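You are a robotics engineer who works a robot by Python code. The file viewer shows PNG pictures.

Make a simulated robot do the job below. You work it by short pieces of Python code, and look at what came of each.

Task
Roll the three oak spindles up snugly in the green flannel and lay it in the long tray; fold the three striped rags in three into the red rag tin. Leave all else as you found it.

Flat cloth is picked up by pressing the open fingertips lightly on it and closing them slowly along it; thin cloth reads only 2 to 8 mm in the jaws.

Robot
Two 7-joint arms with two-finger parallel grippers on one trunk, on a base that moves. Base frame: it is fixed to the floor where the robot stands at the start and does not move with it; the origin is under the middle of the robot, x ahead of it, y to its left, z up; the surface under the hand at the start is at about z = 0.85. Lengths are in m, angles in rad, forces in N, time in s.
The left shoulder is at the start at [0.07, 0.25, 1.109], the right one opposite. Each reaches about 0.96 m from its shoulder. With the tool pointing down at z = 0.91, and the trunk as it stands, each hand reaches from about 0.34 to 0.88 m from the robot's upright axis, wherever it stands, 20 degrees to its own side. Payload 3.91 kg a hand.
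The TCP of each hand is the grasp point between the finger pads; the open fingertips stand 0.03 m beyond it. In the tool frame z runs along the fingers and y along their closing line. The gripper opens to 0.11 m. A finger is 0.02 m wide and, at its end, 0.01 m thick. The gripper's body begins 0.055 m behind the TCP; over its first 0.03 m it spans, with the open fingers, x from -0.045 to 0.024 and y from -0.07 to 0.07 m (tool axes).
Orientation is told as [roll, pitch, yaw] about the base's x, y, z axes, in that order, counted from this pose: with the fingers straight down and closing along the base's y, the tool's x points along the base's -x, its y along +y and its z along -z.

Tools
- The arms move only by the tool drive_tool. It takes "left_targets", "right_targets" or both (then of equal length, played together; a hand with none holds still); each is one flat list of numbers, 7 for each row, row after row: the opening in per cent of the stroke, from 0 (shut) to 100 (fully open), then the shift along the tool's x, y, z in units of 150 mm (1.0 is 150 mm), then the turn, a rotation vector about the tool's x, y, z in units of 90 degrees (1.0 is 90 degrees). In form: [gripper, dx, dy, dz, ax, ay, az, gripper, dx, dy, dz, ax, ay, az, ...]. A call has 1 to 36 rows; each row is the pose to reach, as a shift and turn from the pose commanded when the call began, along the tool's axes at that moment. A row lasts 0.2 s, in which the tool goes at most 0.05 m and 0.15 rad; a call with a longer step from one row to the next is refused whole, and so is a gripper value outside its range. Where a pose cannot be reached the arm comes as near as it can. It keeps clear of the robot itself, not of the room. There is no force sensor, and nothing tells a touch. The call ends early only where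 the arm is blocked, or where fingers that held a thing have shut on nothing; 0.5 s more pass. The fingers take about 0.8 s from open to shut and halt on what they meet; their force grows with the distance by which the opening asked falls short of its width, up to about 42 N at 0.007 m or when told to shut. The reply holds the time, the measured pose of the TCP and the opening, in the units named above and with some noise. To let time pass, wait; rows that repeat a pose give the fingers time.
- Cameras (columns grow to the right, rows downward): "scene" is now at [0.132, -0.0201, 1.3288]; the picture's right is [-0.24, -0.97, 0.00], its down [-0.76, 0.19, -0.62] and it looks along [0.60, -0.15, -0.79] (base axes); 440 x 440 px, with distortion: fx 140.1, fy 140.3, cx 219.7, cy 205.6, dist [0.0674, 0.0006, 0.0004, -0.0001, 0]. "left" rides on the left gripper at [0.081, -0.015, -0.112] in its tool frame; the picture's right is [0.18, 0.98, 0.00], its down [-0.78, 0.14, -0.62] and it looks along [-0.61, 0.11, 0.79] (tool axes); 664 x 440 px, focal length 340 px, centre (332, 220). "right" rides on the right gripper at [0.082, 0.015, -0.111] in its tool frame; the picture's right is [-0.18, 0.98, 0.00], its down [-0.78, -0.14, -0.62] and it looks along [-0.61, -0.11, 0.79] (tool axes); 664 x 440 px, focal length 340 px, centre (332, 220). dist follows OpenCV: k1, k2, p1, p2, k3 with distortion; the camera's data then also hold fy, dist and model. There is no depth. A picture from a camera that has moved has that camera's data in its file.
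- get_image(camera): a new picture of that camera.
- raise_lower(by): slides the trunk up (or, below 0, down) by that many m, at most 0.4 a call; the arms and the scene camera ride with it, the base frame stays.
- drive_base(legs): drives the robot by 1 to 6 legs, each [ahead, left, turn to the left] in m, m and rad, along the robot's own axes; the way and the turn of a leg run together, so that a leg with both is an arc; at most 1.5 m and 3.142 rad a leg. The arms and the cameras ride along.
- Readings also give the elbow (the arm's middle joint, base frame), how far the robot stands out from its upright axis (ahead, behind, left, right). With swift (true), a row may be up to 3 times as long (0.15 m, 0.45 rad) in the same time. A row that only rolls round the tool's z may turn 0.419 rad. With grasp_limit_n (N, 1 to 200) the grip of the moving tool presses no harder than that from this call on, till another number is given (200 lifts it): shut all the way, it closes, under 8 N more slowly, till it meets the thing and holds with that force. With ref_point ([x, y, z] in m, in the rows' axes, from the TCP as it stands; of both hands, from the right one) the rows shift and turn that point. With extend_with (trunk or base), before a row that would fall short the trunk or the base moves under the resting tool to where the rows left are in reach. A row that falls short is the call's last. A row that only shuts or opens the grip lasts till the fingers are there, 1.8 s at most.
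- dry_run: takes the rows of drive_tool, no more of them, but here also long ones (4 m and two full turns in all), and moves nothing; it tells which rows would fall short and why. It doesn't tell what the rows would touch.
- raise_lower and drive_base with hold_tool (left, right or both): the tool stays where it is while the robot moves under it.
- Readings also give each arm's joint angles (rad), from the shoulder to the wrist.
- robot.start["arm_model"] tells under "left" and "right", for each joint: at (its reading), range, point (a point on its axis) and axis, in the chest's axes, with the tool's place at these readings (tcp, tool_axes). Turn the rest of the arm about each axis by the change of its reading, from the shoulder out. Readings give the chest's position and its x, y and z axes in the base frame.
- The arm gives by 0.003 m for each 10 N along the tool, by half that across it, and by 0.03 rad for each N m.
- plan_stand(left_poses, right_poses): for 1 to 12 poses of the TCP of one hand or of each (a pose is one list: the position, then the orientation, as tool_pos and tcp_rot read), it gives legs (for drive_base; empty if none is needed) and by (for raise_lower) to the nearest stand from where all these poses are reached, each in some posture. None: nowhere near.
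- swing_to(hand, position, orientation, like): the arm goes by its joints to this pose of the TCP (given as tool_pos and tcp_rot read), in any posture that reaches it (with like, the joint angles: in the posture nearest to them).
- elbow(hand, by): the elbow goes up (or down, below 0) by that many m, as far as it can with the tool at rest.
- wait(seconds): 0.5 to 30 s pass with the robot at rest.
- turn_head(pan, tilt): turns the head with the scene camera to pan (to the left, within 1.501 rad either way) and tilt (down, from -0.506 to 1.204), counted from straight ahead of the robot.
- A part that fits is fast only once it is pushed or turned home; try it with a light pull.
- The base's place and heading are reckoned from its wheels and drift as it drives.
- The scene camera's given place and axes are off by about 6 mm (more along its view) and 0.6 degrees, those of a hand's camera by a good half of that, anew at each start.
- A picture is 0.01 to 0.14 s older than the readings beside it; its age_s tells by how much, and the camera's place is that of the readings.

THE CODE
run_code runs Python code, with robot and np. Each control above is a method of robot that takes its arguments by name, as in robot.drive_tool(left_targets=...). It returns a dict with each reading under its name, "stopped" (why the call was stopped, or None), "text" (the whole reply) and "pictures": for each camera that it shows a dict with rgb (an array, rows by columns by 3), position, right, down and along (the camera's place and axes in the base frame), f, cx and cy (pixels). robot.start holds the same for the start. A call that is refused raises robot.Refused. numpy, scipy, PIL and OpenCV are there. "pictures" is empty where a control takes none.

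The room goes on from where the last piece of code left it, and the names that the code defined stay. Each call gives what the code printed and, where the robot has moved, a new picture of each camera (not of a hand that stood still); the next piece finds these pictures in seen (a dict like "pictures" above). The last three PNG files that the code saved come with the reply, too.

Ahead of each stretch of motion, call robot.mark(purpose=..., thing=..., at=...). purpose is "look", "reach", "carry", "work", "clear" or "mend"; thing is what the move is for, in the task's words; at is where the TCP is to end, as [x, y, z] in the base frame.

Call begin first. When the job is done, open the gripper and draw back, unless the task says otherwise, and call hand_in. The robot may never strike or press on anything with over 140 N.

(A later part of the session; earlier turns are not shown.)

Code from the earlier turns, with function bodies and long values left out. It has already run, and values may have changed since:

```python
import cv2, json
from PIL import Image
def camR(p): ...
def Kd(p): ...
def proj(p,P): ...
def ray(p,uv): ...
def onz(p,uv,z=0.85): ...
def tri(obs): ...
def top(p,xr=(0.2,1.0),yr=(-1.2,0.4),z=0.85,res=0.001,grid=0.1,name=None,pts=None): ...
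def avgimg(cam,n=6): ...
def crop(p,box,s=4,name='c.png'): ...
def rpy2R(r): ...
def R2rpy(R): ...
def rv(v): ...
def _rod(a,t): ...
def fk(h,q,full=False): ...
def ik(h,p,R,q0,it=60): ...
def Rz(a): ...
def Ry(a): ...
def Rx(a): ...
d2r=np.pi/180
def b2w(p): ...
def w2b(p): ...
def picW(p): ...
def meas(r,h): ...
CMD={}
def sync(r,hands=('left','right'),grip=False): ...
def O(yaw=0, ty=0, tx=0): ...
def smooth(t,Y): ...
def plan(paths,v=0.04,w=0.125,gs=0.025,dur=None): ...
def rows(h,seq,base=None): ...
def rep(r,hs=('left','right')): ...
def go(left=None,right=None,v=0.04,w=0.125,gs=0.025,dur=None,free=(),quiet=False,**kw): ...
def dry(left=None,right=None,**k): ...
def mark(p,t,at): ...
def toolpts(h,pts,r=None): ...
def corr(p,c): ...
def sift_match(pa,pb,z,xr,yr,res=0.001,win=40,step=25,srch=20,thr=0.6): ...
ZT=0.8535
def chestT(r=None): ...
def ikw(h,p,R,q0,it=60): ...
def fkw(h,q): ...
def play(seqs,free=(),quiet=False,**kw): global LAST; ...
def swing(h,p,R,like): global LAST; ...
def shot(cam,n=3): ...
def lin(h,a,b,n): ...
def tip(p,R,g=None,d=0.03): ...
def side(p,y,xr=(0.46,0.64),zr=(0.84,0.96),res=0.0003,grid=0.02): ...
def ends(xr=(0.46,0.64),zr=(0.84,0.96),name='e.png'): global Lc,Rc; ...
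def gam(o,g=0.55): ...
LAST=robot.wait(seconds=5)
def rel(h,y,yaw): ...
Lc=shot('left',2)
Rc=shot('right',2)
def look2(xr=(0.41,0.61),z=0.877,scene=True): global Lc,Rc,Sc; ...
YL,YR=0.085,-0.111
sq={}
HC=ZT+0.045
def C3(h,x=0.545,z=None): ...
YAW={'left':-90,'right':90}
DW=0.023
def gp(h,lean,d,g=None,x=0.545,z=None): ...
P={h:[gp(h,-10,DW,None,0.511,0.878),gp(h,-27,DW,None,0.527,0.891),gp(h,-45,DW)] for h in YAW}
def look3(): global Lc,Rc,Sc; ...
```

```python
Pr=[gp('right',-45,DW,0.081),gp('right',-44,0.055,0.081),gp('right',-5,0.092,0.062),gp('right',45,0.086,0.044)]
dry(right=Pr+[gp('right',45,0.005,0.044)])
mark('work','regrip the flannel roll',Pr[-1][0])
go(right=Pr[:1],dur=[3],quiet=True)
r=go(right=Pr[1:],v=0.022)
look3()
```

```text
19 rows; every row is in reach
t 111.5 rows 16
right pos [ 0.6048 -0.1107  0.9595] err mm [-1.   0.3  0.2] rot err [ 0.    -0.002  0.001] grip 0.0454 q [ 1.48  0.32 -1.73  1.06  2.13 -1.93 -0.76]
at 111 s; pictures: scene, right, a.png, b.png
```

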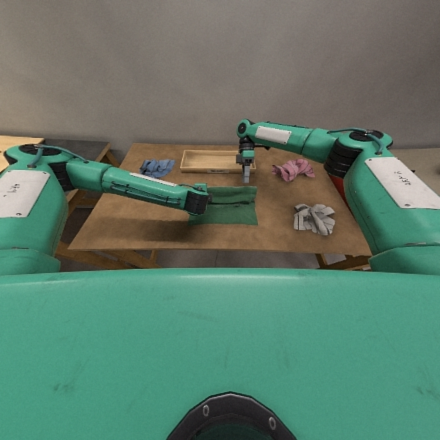

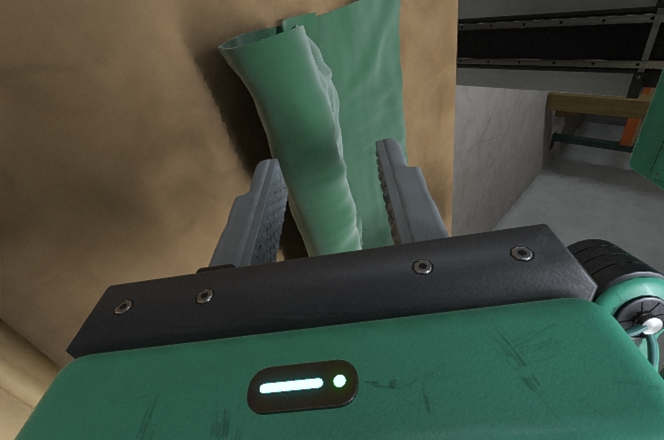

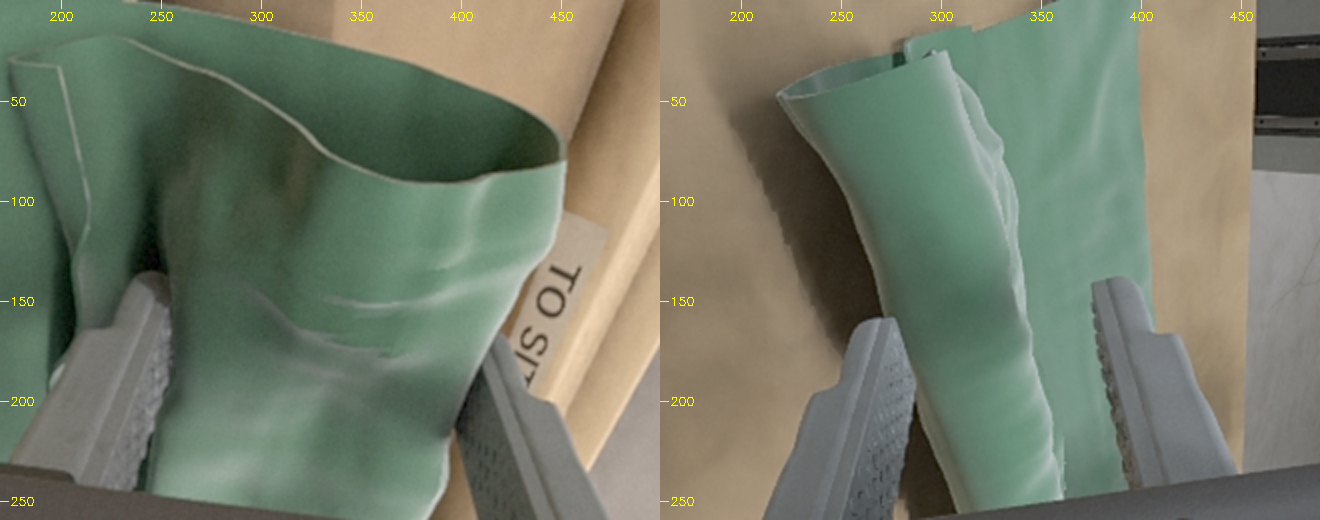

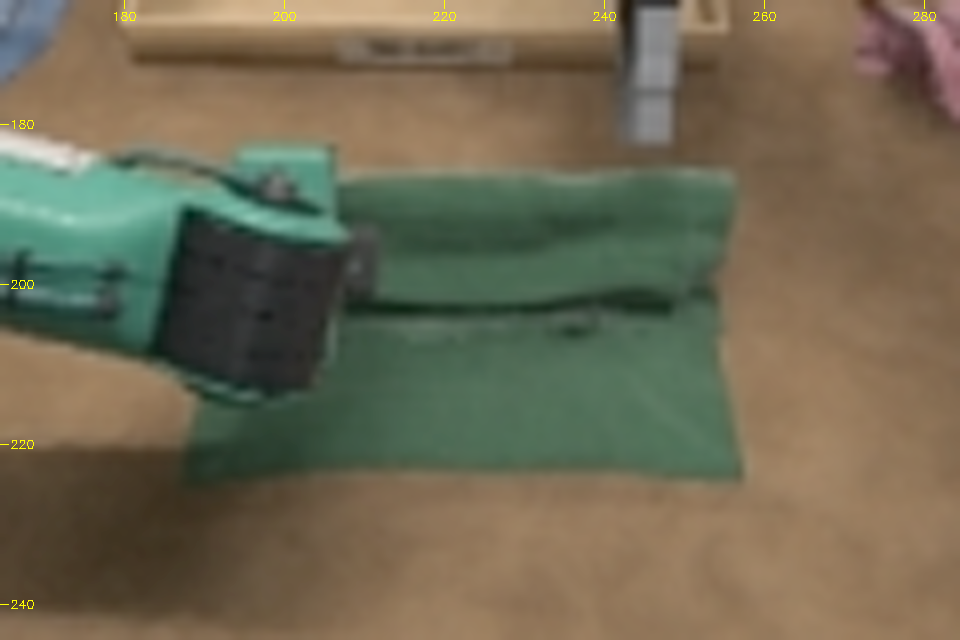

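```python
def toolview(p,h,dz,xr=(-0.06,0.08),yr=(-0.07,0.07),res=0.00025,g=None):
    # plane dz beyond the TCP, in tool axes: columns tool y, rows tool -x
    P0,R=meas(LAST,h)
    ys=np.arange(yr[0],yr[1],res);xs=np.arange(xr[1],xr[0],-res)
    X,Y=np.meshgrid(xs,ys,indexing='ij')
    pts=P0+np.stack([X.ravel(),Y.ravel(),np.full(X.size,dz)],1)@R.T
    uv=np.nan_to_num(proj(p,pts),nan=-10).astype(np.float32).reshape(X.shape+(2,))
    o=gam(cv2.remap(np.ascontiguousarray(p['rgb']),uv[...,0],uv[...,1],cv2.INTER_CUBIC),0.7);o2=o.copy()
    for y in np.arange(-0.06,0.061,0.01):
        c=int((y-yr[0])/res);cv2.line(o2,(c,0),(c,o.shape[0]),(255,255,0),1)
    for x in np.arange(-0.06,0.081,0.02):
        c=int((xr[1]-x)/res);cv2.line(o2,(0,c),(o.shape[1],c),(255,255,0),1)
    o=cv2.addWeighted(o,0.8,o2,0.2,0)
    for y in np.arange(-0.06,0.061,0.02): cv2.putText(o,'%d'%round(y*1000),(int((y-yr[0])/res)-8,12),0,0.4,(255,255,0),1)
    g=g or LAST[h+'_gripper_width']
    for s in (-1,1): cv2.rectangle(o,(int((s*g/2-yr[0])/res),int((xr[1]-0.01)/res)),(int((s*(g/2+0.01)-yr[0])/res),int((xr[1]+0.01)/res)),(255,0,0),1)
    return o
Image.fromarray(np.hstack([toolview(Rc,'right',0.086-0.034),toolview(Rc,'right',0.086+0.03)])).save('a.png')
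print(meas(LAST,'right')[1][:,1],LAST['left_gripper_width'])
```

```text
[-0.7088 -0.0009  0.7054] 0.0672
at 111 s; pictures: a.png
```

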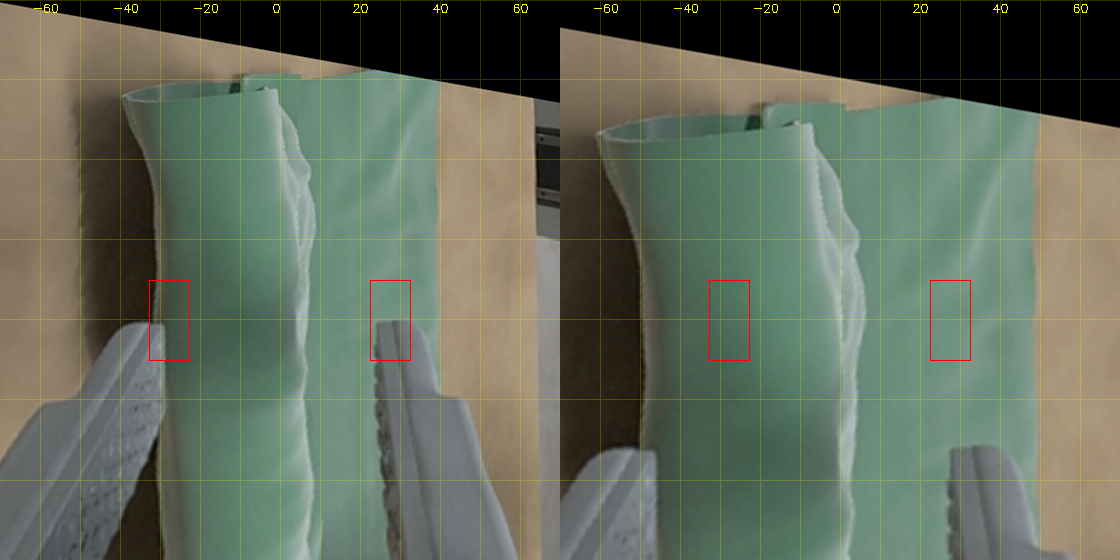

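```python
def gps(h,lean,d,sh,g=None,x=0.545,z=None):
    p,R,g=gp(h,lean,d,g,x,z);n=Ry(lean*d2r)@np.array([-1.,0,0])
    return (p+sh*n,R,g)
DT=0.005
Pr=[gps('right',45,0.072,-0.009,0.045),gps('right',45,0.04,-0.007,0.044),gps('right',45,DT,-0.002,0.042)]
mark('work','regrip the flannel roll',Pr[-1][0])
go(right=Pr,v=0.016,quiet=True)
r=go(right=[gps('right',45,DT,0,0.012)],dur=[4])
look3()
```

```text
t 115.4 rows 4
right pos [ 0.5492 -0.1109  0.9015] err mm [ 0.6  0.1 -0.5] rot err [-0.007 -0.01  -0.001] grip 0.0256 q [ 1.45  0.39 -1.83  1.28  2.15 -1.74 -0.69]
at 115 s; pictures: scene, right, a.png, b.png
```

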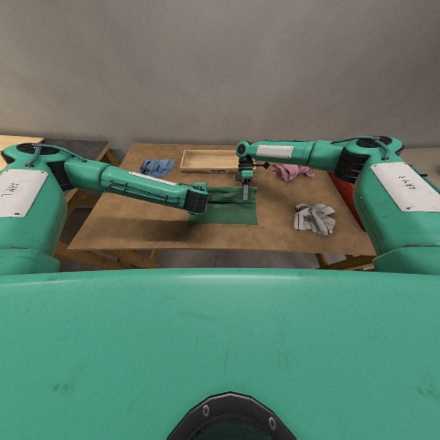

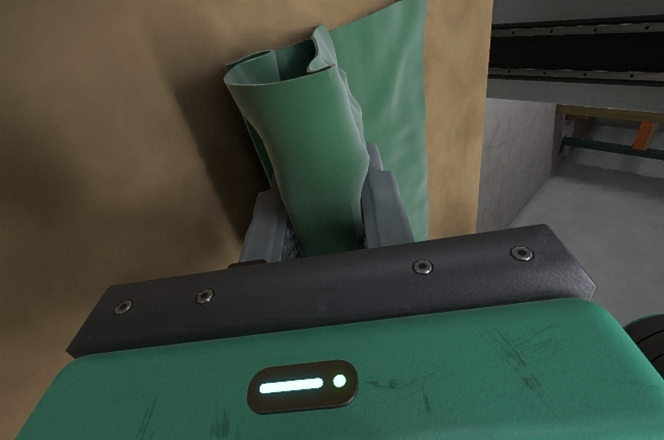

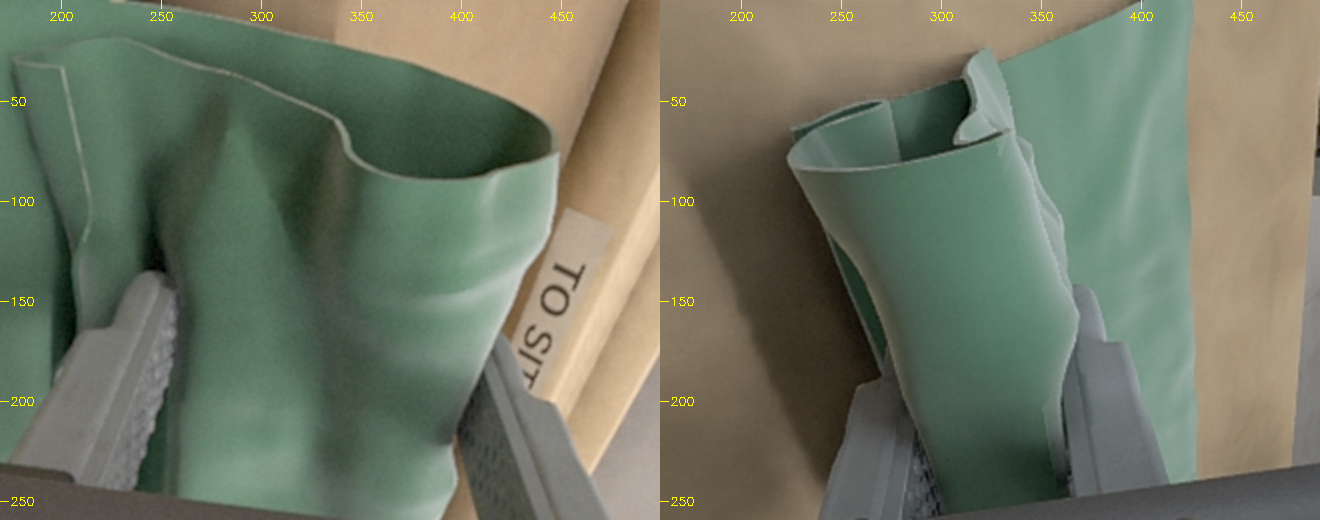

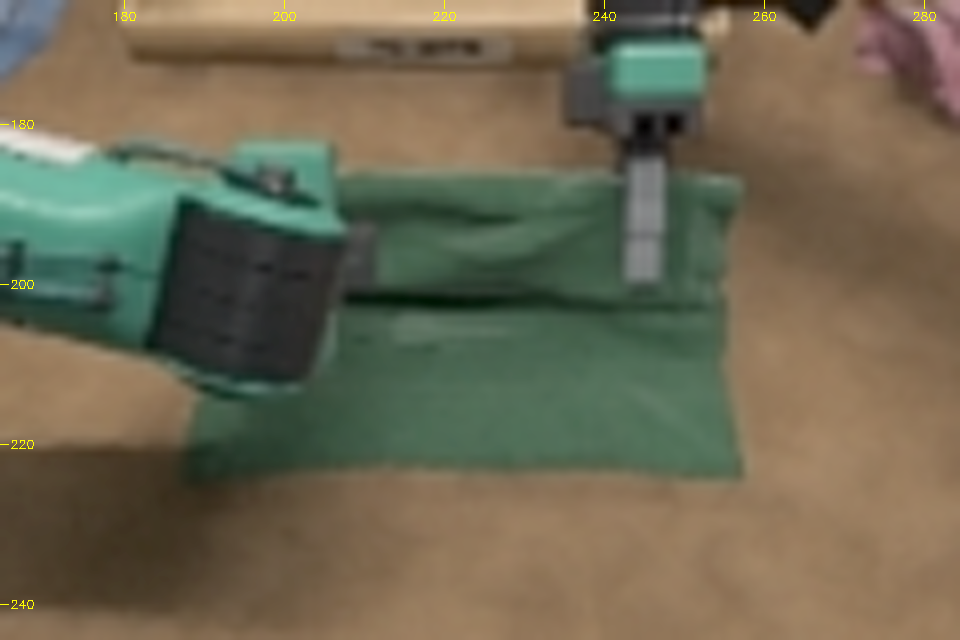

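```python
Pl=[gp('left',-45,DW,0.081),gp('left',-44,0.055,0.081),gp('left',-5,0.092,0.062),gp('left',45,0.083,0.044)]
mark('work','regrip the flannel roll',Pl[-1][0])
go(left=Pl[:1],dur=[3],quiet=True)
r=go(left=Pl[1:],v=0.022)
look3()
Image.fromarray(np.hstack([toolview(Lc,'left',0.083-0.034),toolview(Lc,'left',0.083+0.03)])).save('c.png')
print(meas(LAST,'left')[1][:,1],LAST['right_gripper_width'])
```

```text
t 120.1 rows 16
left pos [0.6035 0.0847 0.9579] err mm [-0.2 -0.3  0.7] rot err [ 0.002 -0.001 -0.004] grip 0.0454 q [ 1.47  0.22 -1.7   1.    2.12 -1.94 -0.75]
[ 0.7081 -0.0016 -0.7061] 0.0244
at 120 s; pictures: scene, left, a.png, b.png, c.png
```

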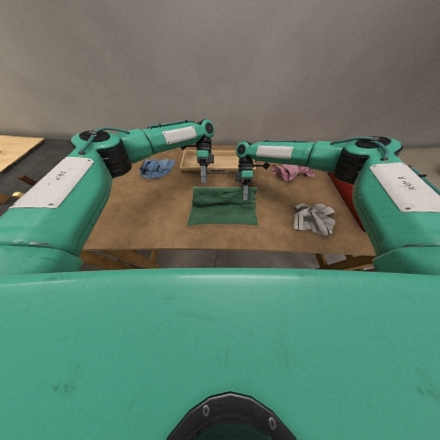

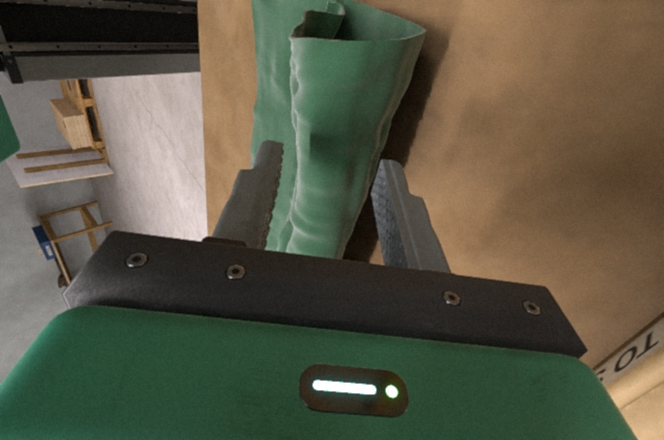

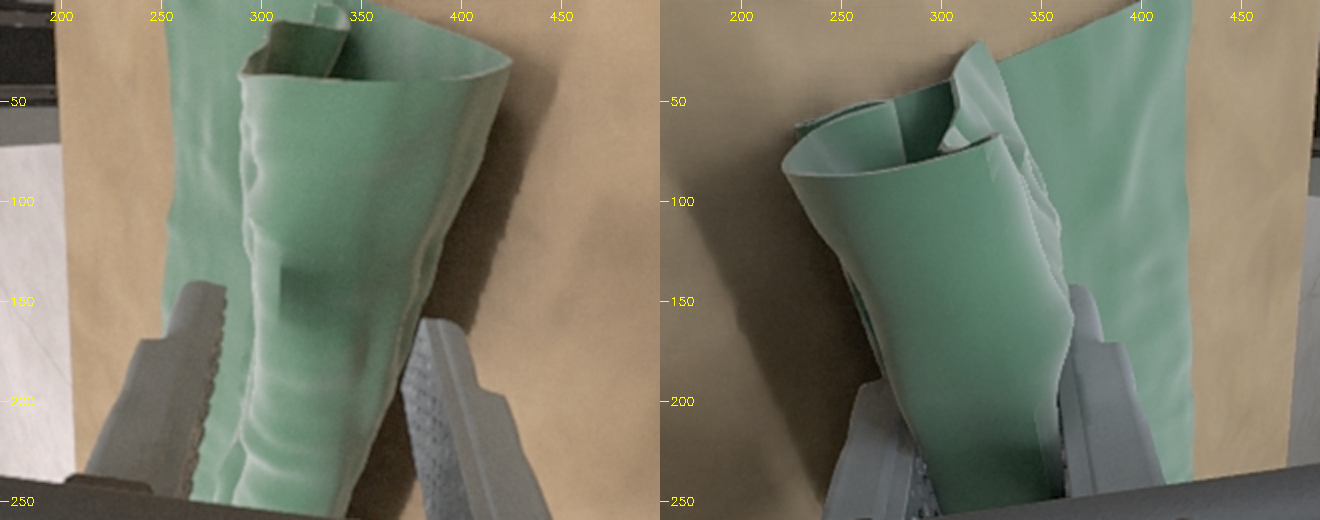

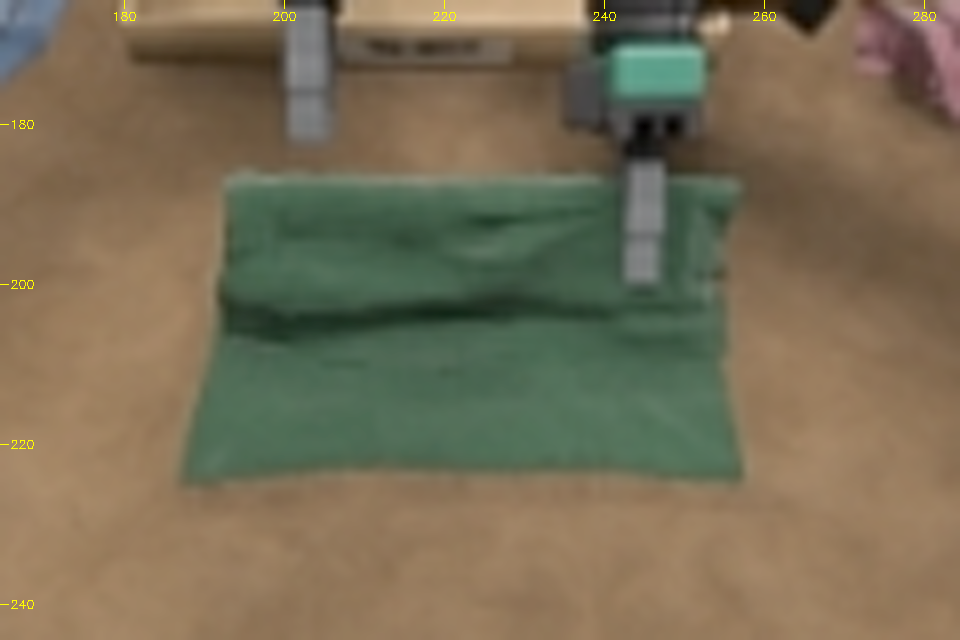

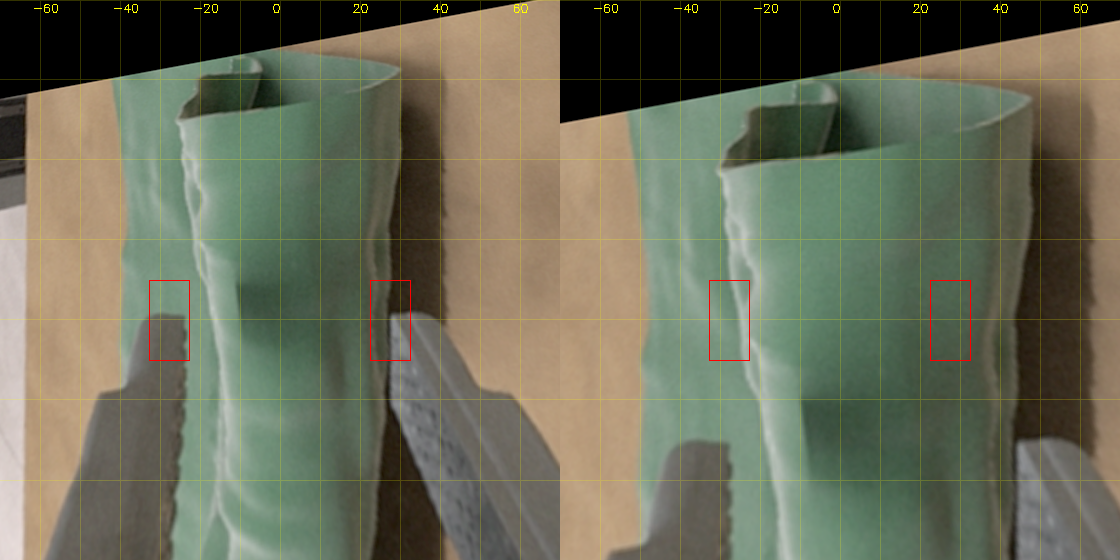

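```python
Pl=[gps('left',45,0.06,-0.002,0.046),gps('left',45,0.002,-0.001,0.042)]
mark('work','regrip the flannel roll',Pl[-1][0])
go(left=Pl,v=0.016,quiet=True)
r=go(left=[gps('left',45,0.002,0,0.012)],dur=[4])
assert 0.021<r['left_gripper_width']<0.031
P={'left':[gp('left',0,0.002,None,0.545,HC),gp('left',-45,0.002)],'right':[gp('right',0,DT,None,0.545,HC-0.002),gp('right',-45,DT)]}
mark('work','roll the spindles up in the green flannel',P['left'][-1][0])
r=go(left=P['left'],right=P['right'],v=0.012,w=0.11)
look3()
```

```text
t 123.5 rows 4
left pos [0.5462 0.0855 0.9003] err mm [-0.2  0.5  0.4] rot err [-0.002 -0.    -0.004] grip 0.0244 q [ 1.43  0.3  -1.81  1.22  2.15 -1.76 -0.68]
t 127.0 rows 15
left pos [0.544  0.0848 0.9002] err mm [ 0.4 -0.2  0.3] rot err [-0.005 -0.002  0.003] grip 0.0244 q [ 1.56  0.46 -2.08  2.11  0.47 -1.36  0.4 ]
right pos [ 0.5409 -0.1117  0.9009] err mm [-0.6 -0.7 -1.1] rot err [-0.002  0.     0.001] grip 0.0244 q [ 1.55  0.57 -2.08  2.17  0.44 -1.36  0.38]
at 127 s; pictures: scene, right, left, a.png, b.png
```

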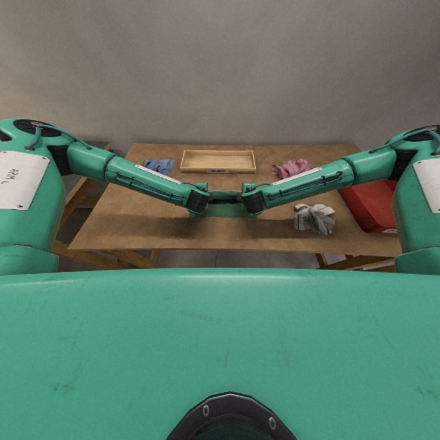

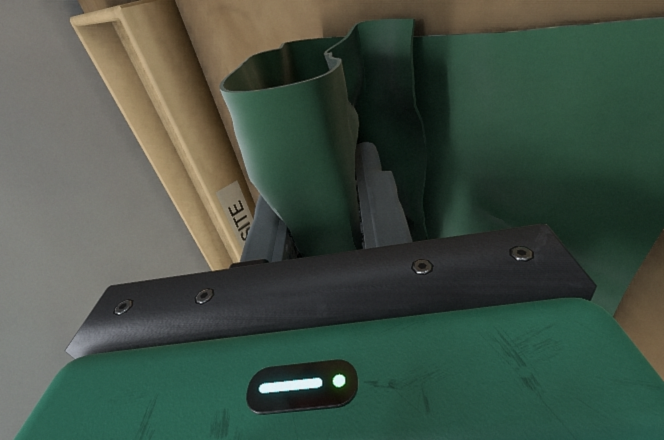

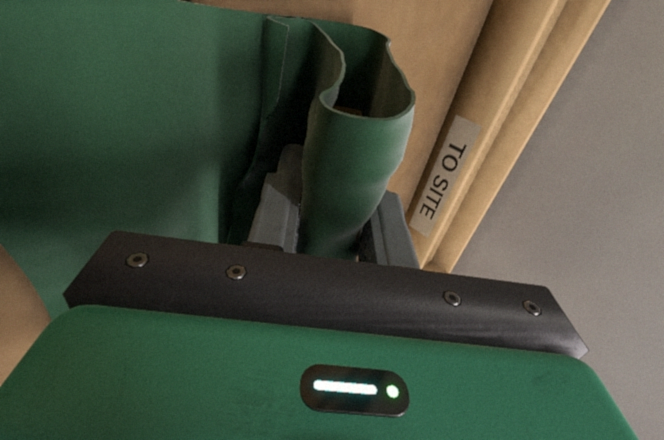

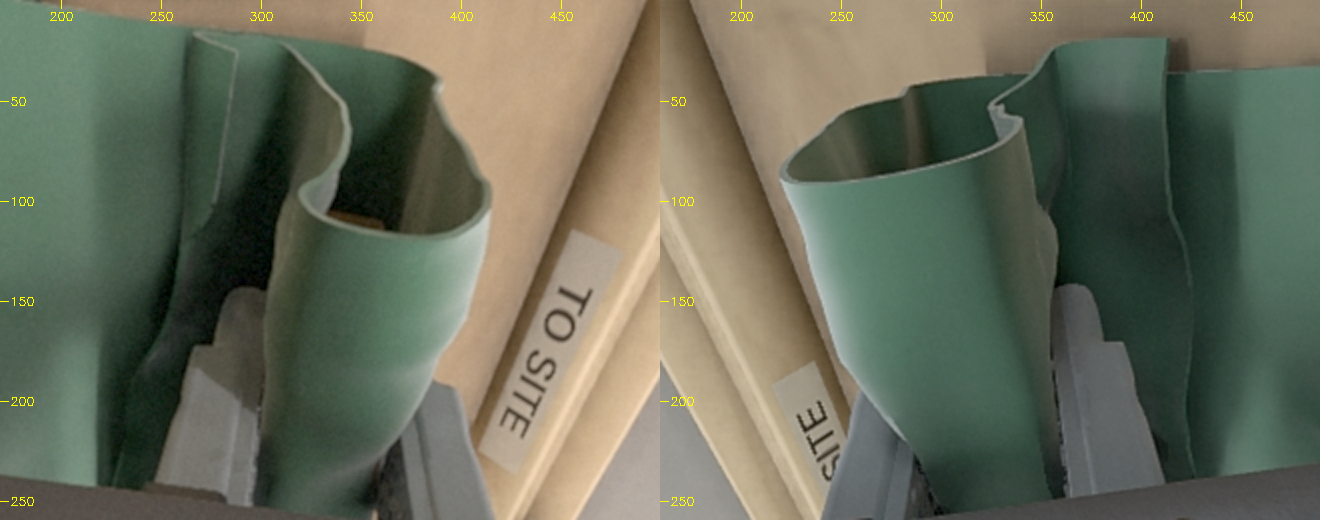

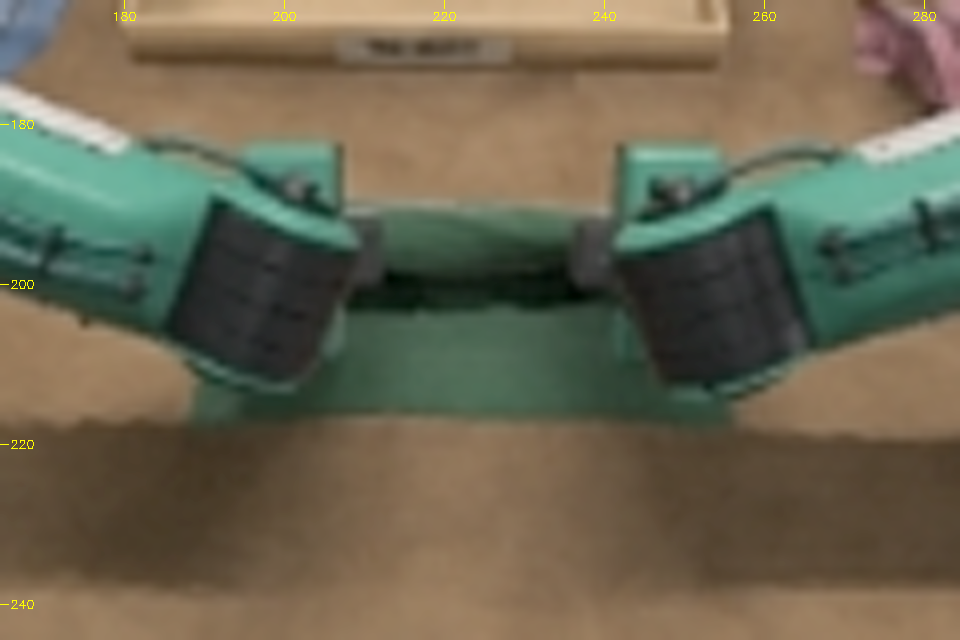

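```python
Image.fromarray(np.vstack([np.hstack([side(Lc,y,(0.46,0.62),(0.84,0.95)) for y in (0.138,0.146)]),np.hstack([side(Rc,y,(0.46,0.62),(0.84,0.95)) for y in (-0.161,-0.168)])])).save('e.png')
a=top(Lc,xr=(0.42,0.62),yr=(-0.02,0.18),z=0.858,res=0.0003,grid=0.02);b=top(Rc,xr=(0.42,0.62),yr=(-0.21,-0.01),z=0.858,res=0.0003,grid=0.02)
Image.fromarray(gam(np.hstack([a,b]),0.6)).save('t0.png')
print(Lc['position'],Rc['position'])
```

```text
[0.4536 0.166  0.9691] [ 0.4503 -0.1912  0.971 ]
at 127 s; pictures: e.png, t0.png
```

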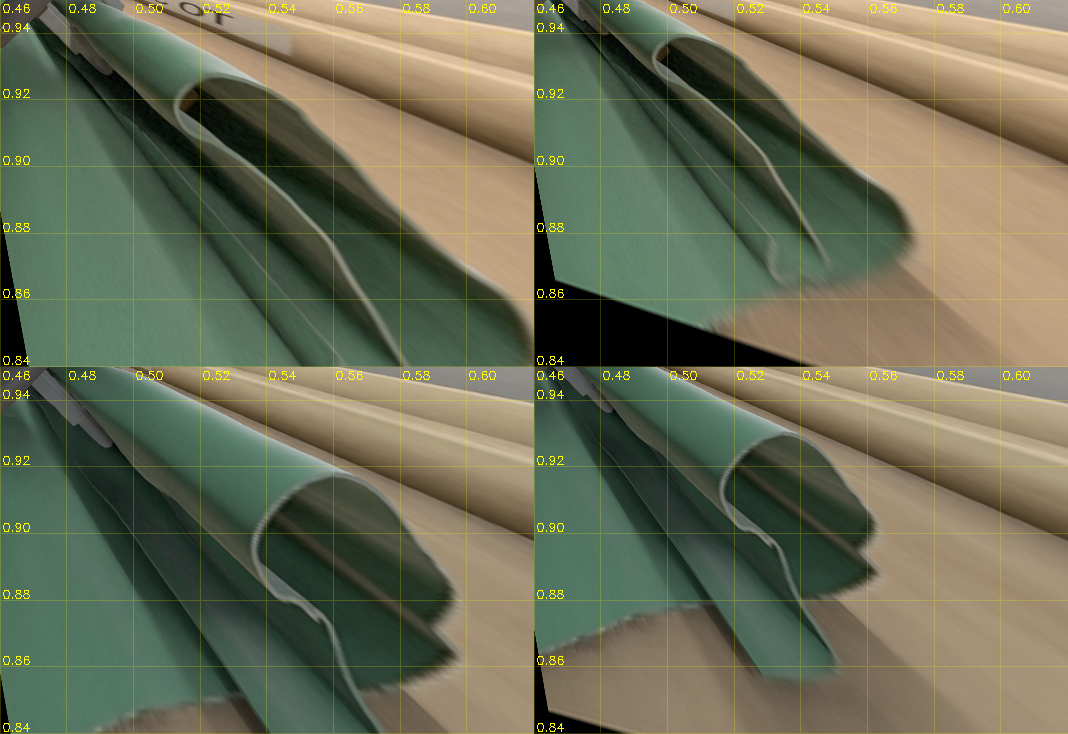

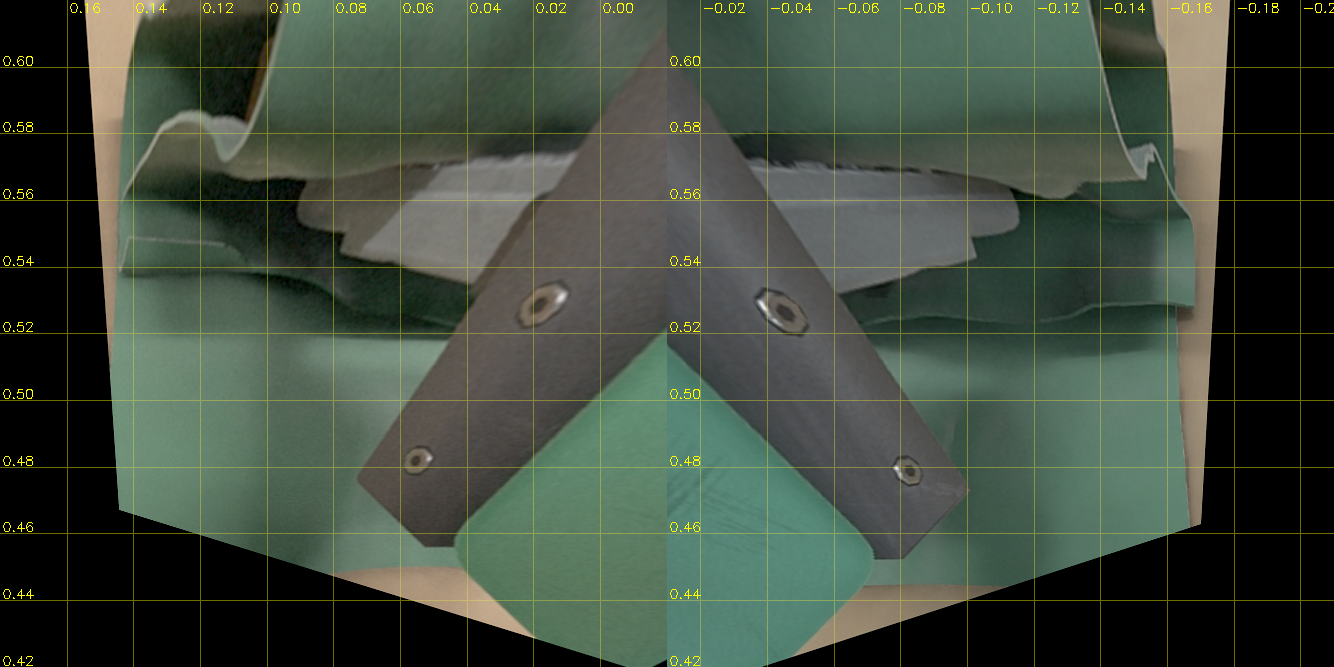

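```python
XC=0.578;ZC=ZT+0.046;LN=33
P={'left':[gp('left',-5,0.002,None,0.563,HC+0.002),gp('left',LN,0.002,None,XC,ZC)],'right':[gp('right',-5,DT,None,0.563,HC+0.002),gp('right',LN,DT,None,XC,ZC)]}
dry(left=P['left']+[gp('left',LN,0.08,None,XC,ZC)],right=P['right']+[gp('right',LN,0.08,None,XC,ZC)])
mark('mend','inner end of the green flannel',P['left'][-1][0])
r=go(left=P['left'],right=P['right'],v=0.014,w=0.12,grasp_limit_n=40)
look3()
```

```text
15 rows; every row is in reach
t 130.0 rows 12
left pos [0.5794 0.0853 0.9017] err mm [0.3 0.3 0.5] rot err [-0.007  0.    -0.007] grip 0.0242 q [ 1.49  0.3  -1.83  1.24  2.04 -1.63 -0.7 ]
right pos [ 0.5803 -0.1108  0.904 ] err mm [-0.4  0.2  0.3] rot err [ 0.002 -0.002 -0.006] grip 0.0242 q [ 1.52  0.4  -1.88  1.31  2.06 -1.6  -0.7 ]
at 130 s; pictures: scene, right, left, a.png, b.png
```

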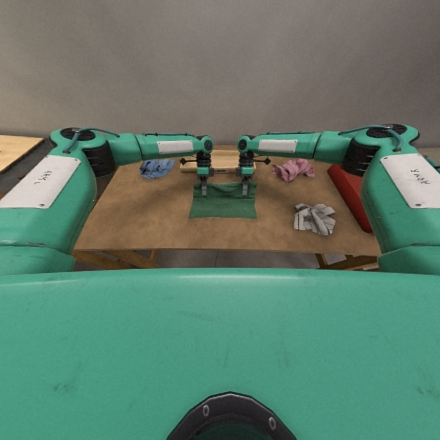

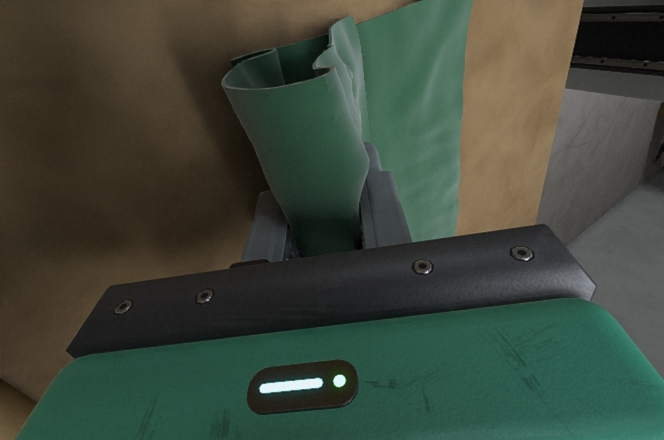

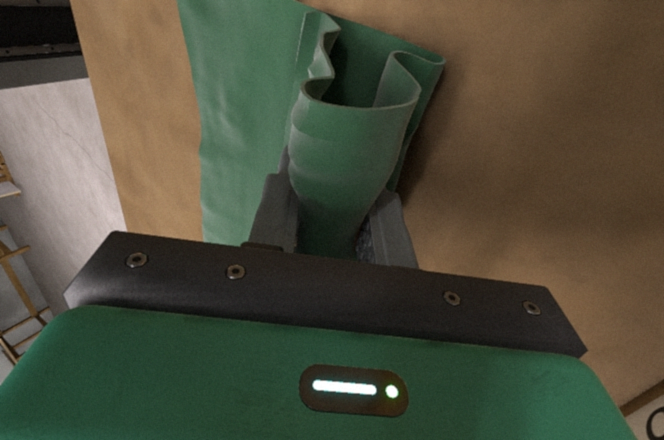

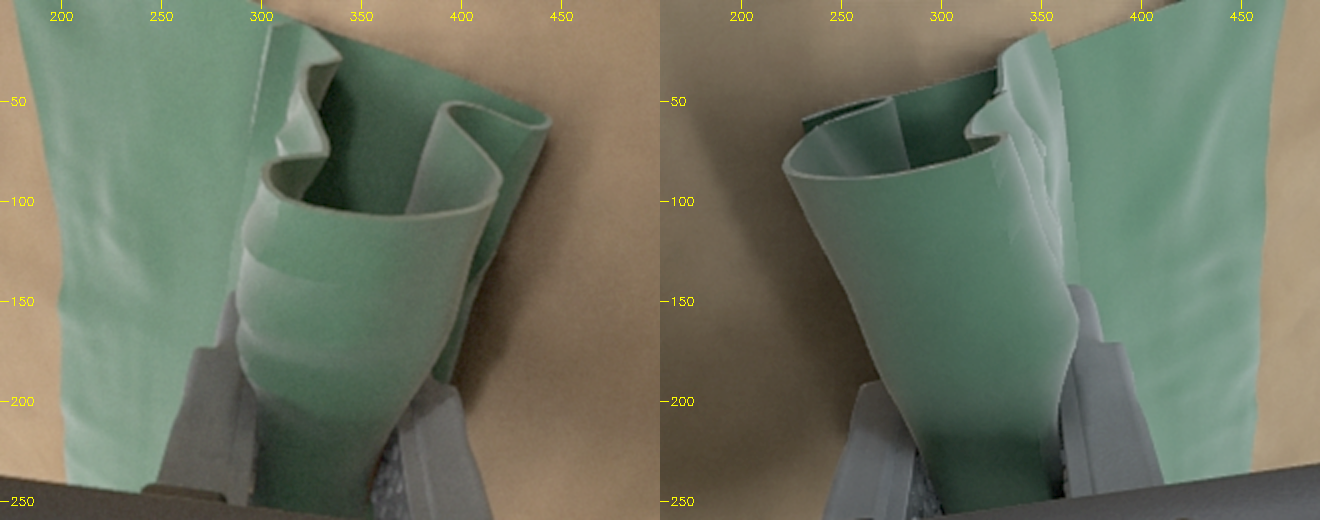

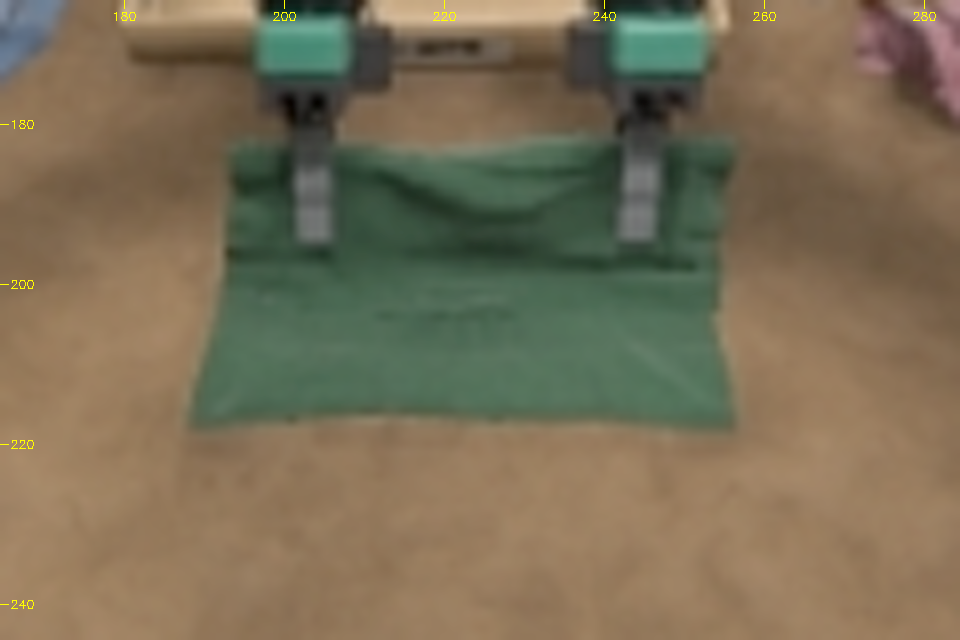

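```python
def G(h,d,sh,g=None,lean=None): return gps(h,LN if lean is None else lean,d,sh,g,XC,ZC)
S_before=Sc
mark('mend','inner end of the green flannel',G('right',0.08,0)[0])
go(right=[G('right',DT,-0.003,0.036)],dur=[2],quiet=True)
go(right=[G('right',DT,-0.009,0.036),G('right',DT+0.034,-0.009,0.036)],v=0.007,dur=[2,0],quiet=True)
look3();A1=Rc;S1_=Sc
r=go(right=[G('right',DT+0.037,0.0,0.046),G('right',0.078,0.0,0.048)],v=0.014,dur=[2,0])
look3()
Image.fromarray(np.hstack([gam(top(s,xr=(0.40,0.66),yr=(-0.2,0.18),z=0.858,res=0.0008,grid=0.05),0.7) for s in (S_before,S1_,Sc)])).save('b.png')
Image.fromarray(gam(np.hstack([crop(A1,(160,0,490,260),2,None),crop(Rc,(160,0,490,260),2,None)]),0.65)).save('c.png')
```

```text
t 134.3 rows 5
right pos [ 0.6197 -0.1111  0.9649] err mm [-0.8 -0.1 -0. ] rot err [ 0.004 -0.002  0.005] grip 0.0482 q [ 1.59  0.35 -1.84  1.18  2.1  -1.73 -0.77]
at 134 s; pictures: scene, right, a.png, b.png, c.png
```

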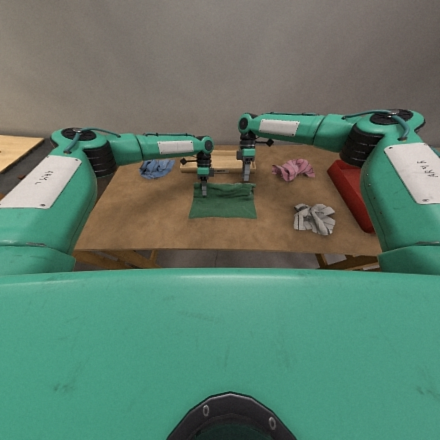

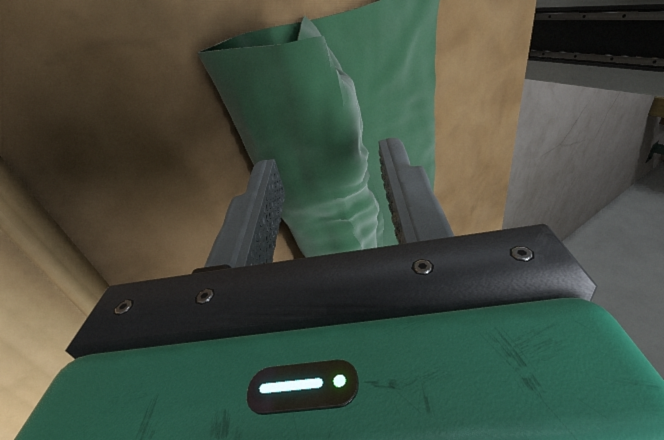

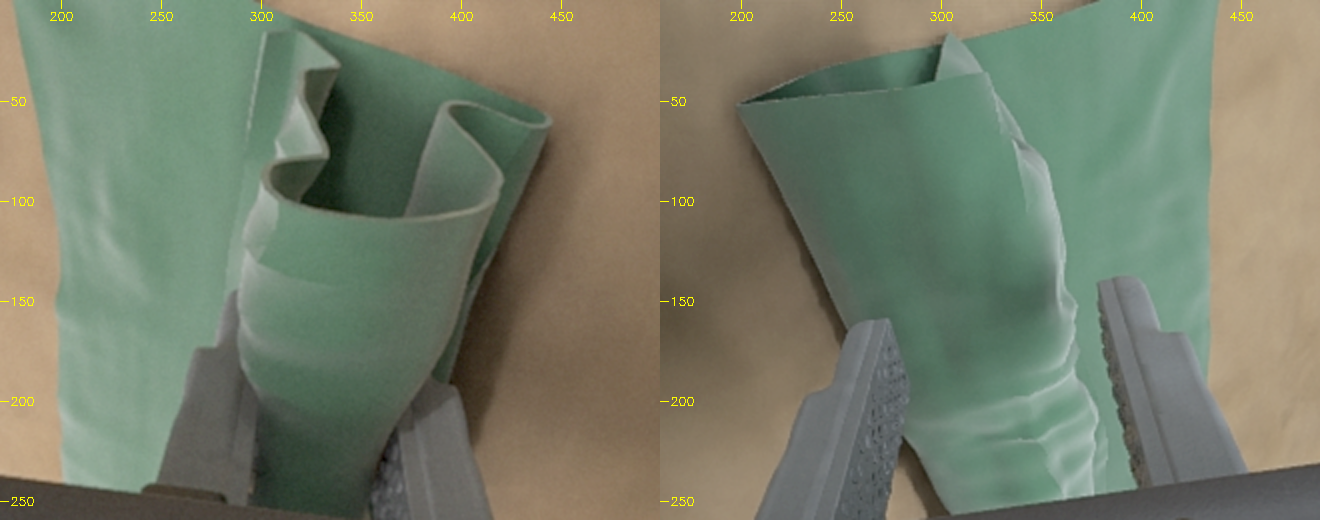

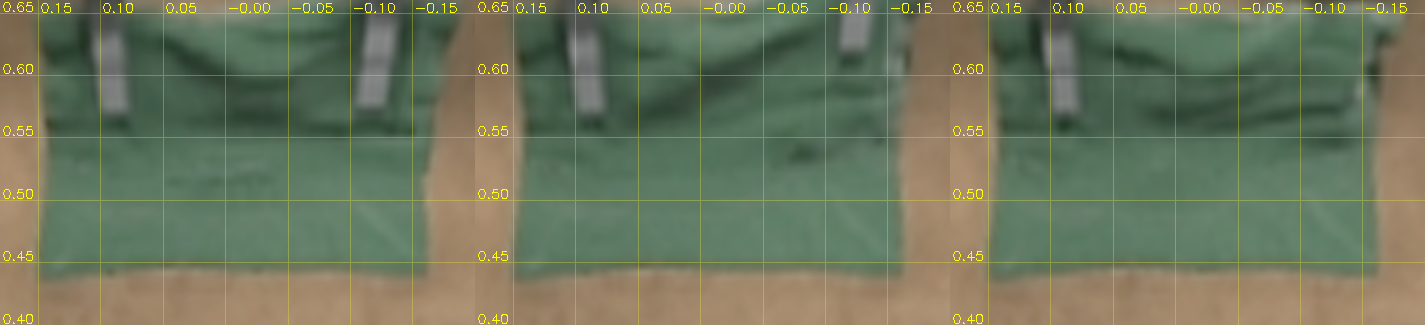

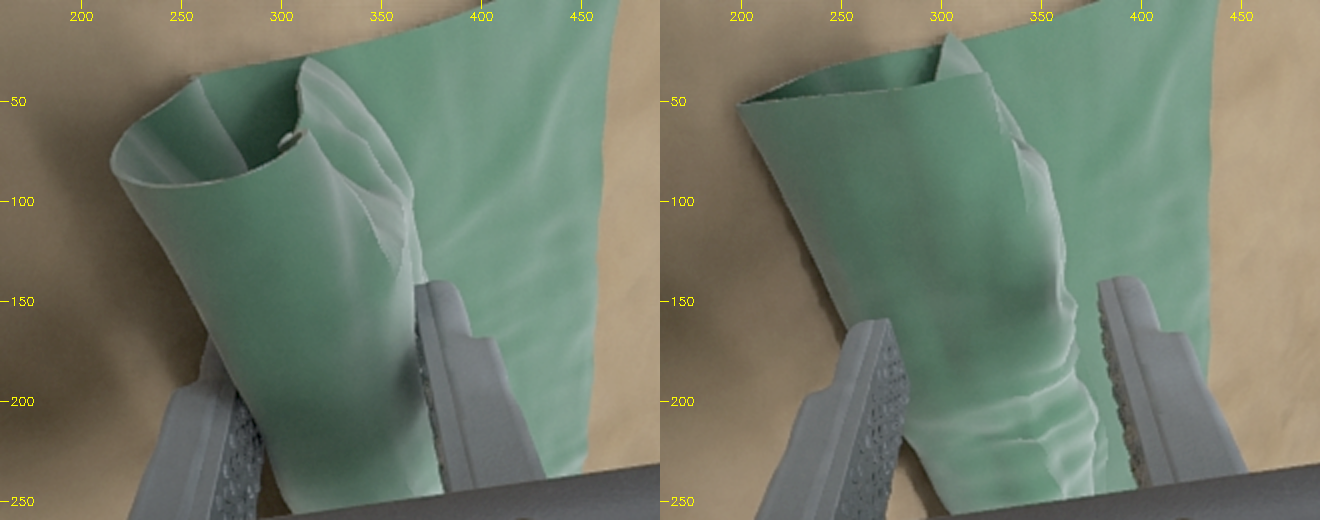

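```python
Image.fromarray(np.hstack([toolview(Rc,'right',0.078-0.034),toolview(Rc,'right',0.078+0.03)])).save('a.png')
print(LAST['left_gripper_width'])
```

```text
0.0242
at 134 s; pictures: a.png
```

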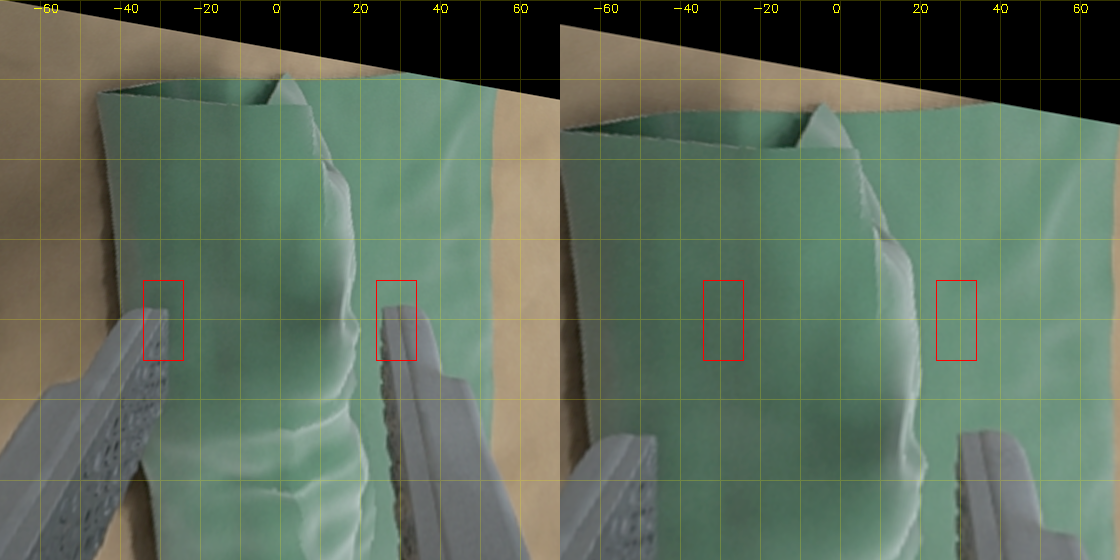

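```python
mark('mend','inner end of the green flannel',G('right',DT,0)[0])
go(right=[G('right',0.05,0.001,0.048),G('right',0.003,0.001,0.046)],v=0.016,quiet=True)
r=go(right=[G('right',0.003,0,0.012)],dur=[4])
assert 0.021<r['right_gripper_width']<0.031
mark('mend','inner end of the green flannel',G('left',0.078,0)[0])
go(left=[G('left',0.002,-0.003,0.036)],dur=[2],quiet=True)
go(left=[G('left',0.002,-0.009,0.036),G('left',0.002+0.034,-0.009,0.036)],v=0.007,dur=[2,0],quiet=True)
r=go(left=[G('left',0.039,0.0,0.046),G('left',0.075,0.0,0.048)],v=0.014,dur=[2,0])
look3()
Image.fromarray(np.hstack([toolview(Lc,'left',0.075-0.034),toolview(Lc,'left',0.075+0.03)])).save('c.png')
```

```text
t 142.6 rows 4
right pos [ 0.5794 -0.1114  0.9017] err mm [-0.2 -0.4 -0.3] rot err [ 0.002 -0.004  0.001] grip 0.0244 q [ 1.52  0.4  -1.87  1.31  2.05 -1.6  -0.71]
t 147.0 rows 5
left pos [0.6192 0.0853 0.9629] err mm [0.3 0.3 0.5] rot err [-0.    -0.003 -0.   ] grip 0.0483 q [ 1.56  0.26 -1.81  1.11  2.09 -1.74 -0.75]
at 147 s; pictures: scene, right, left, a.png, b.png, c.png
```

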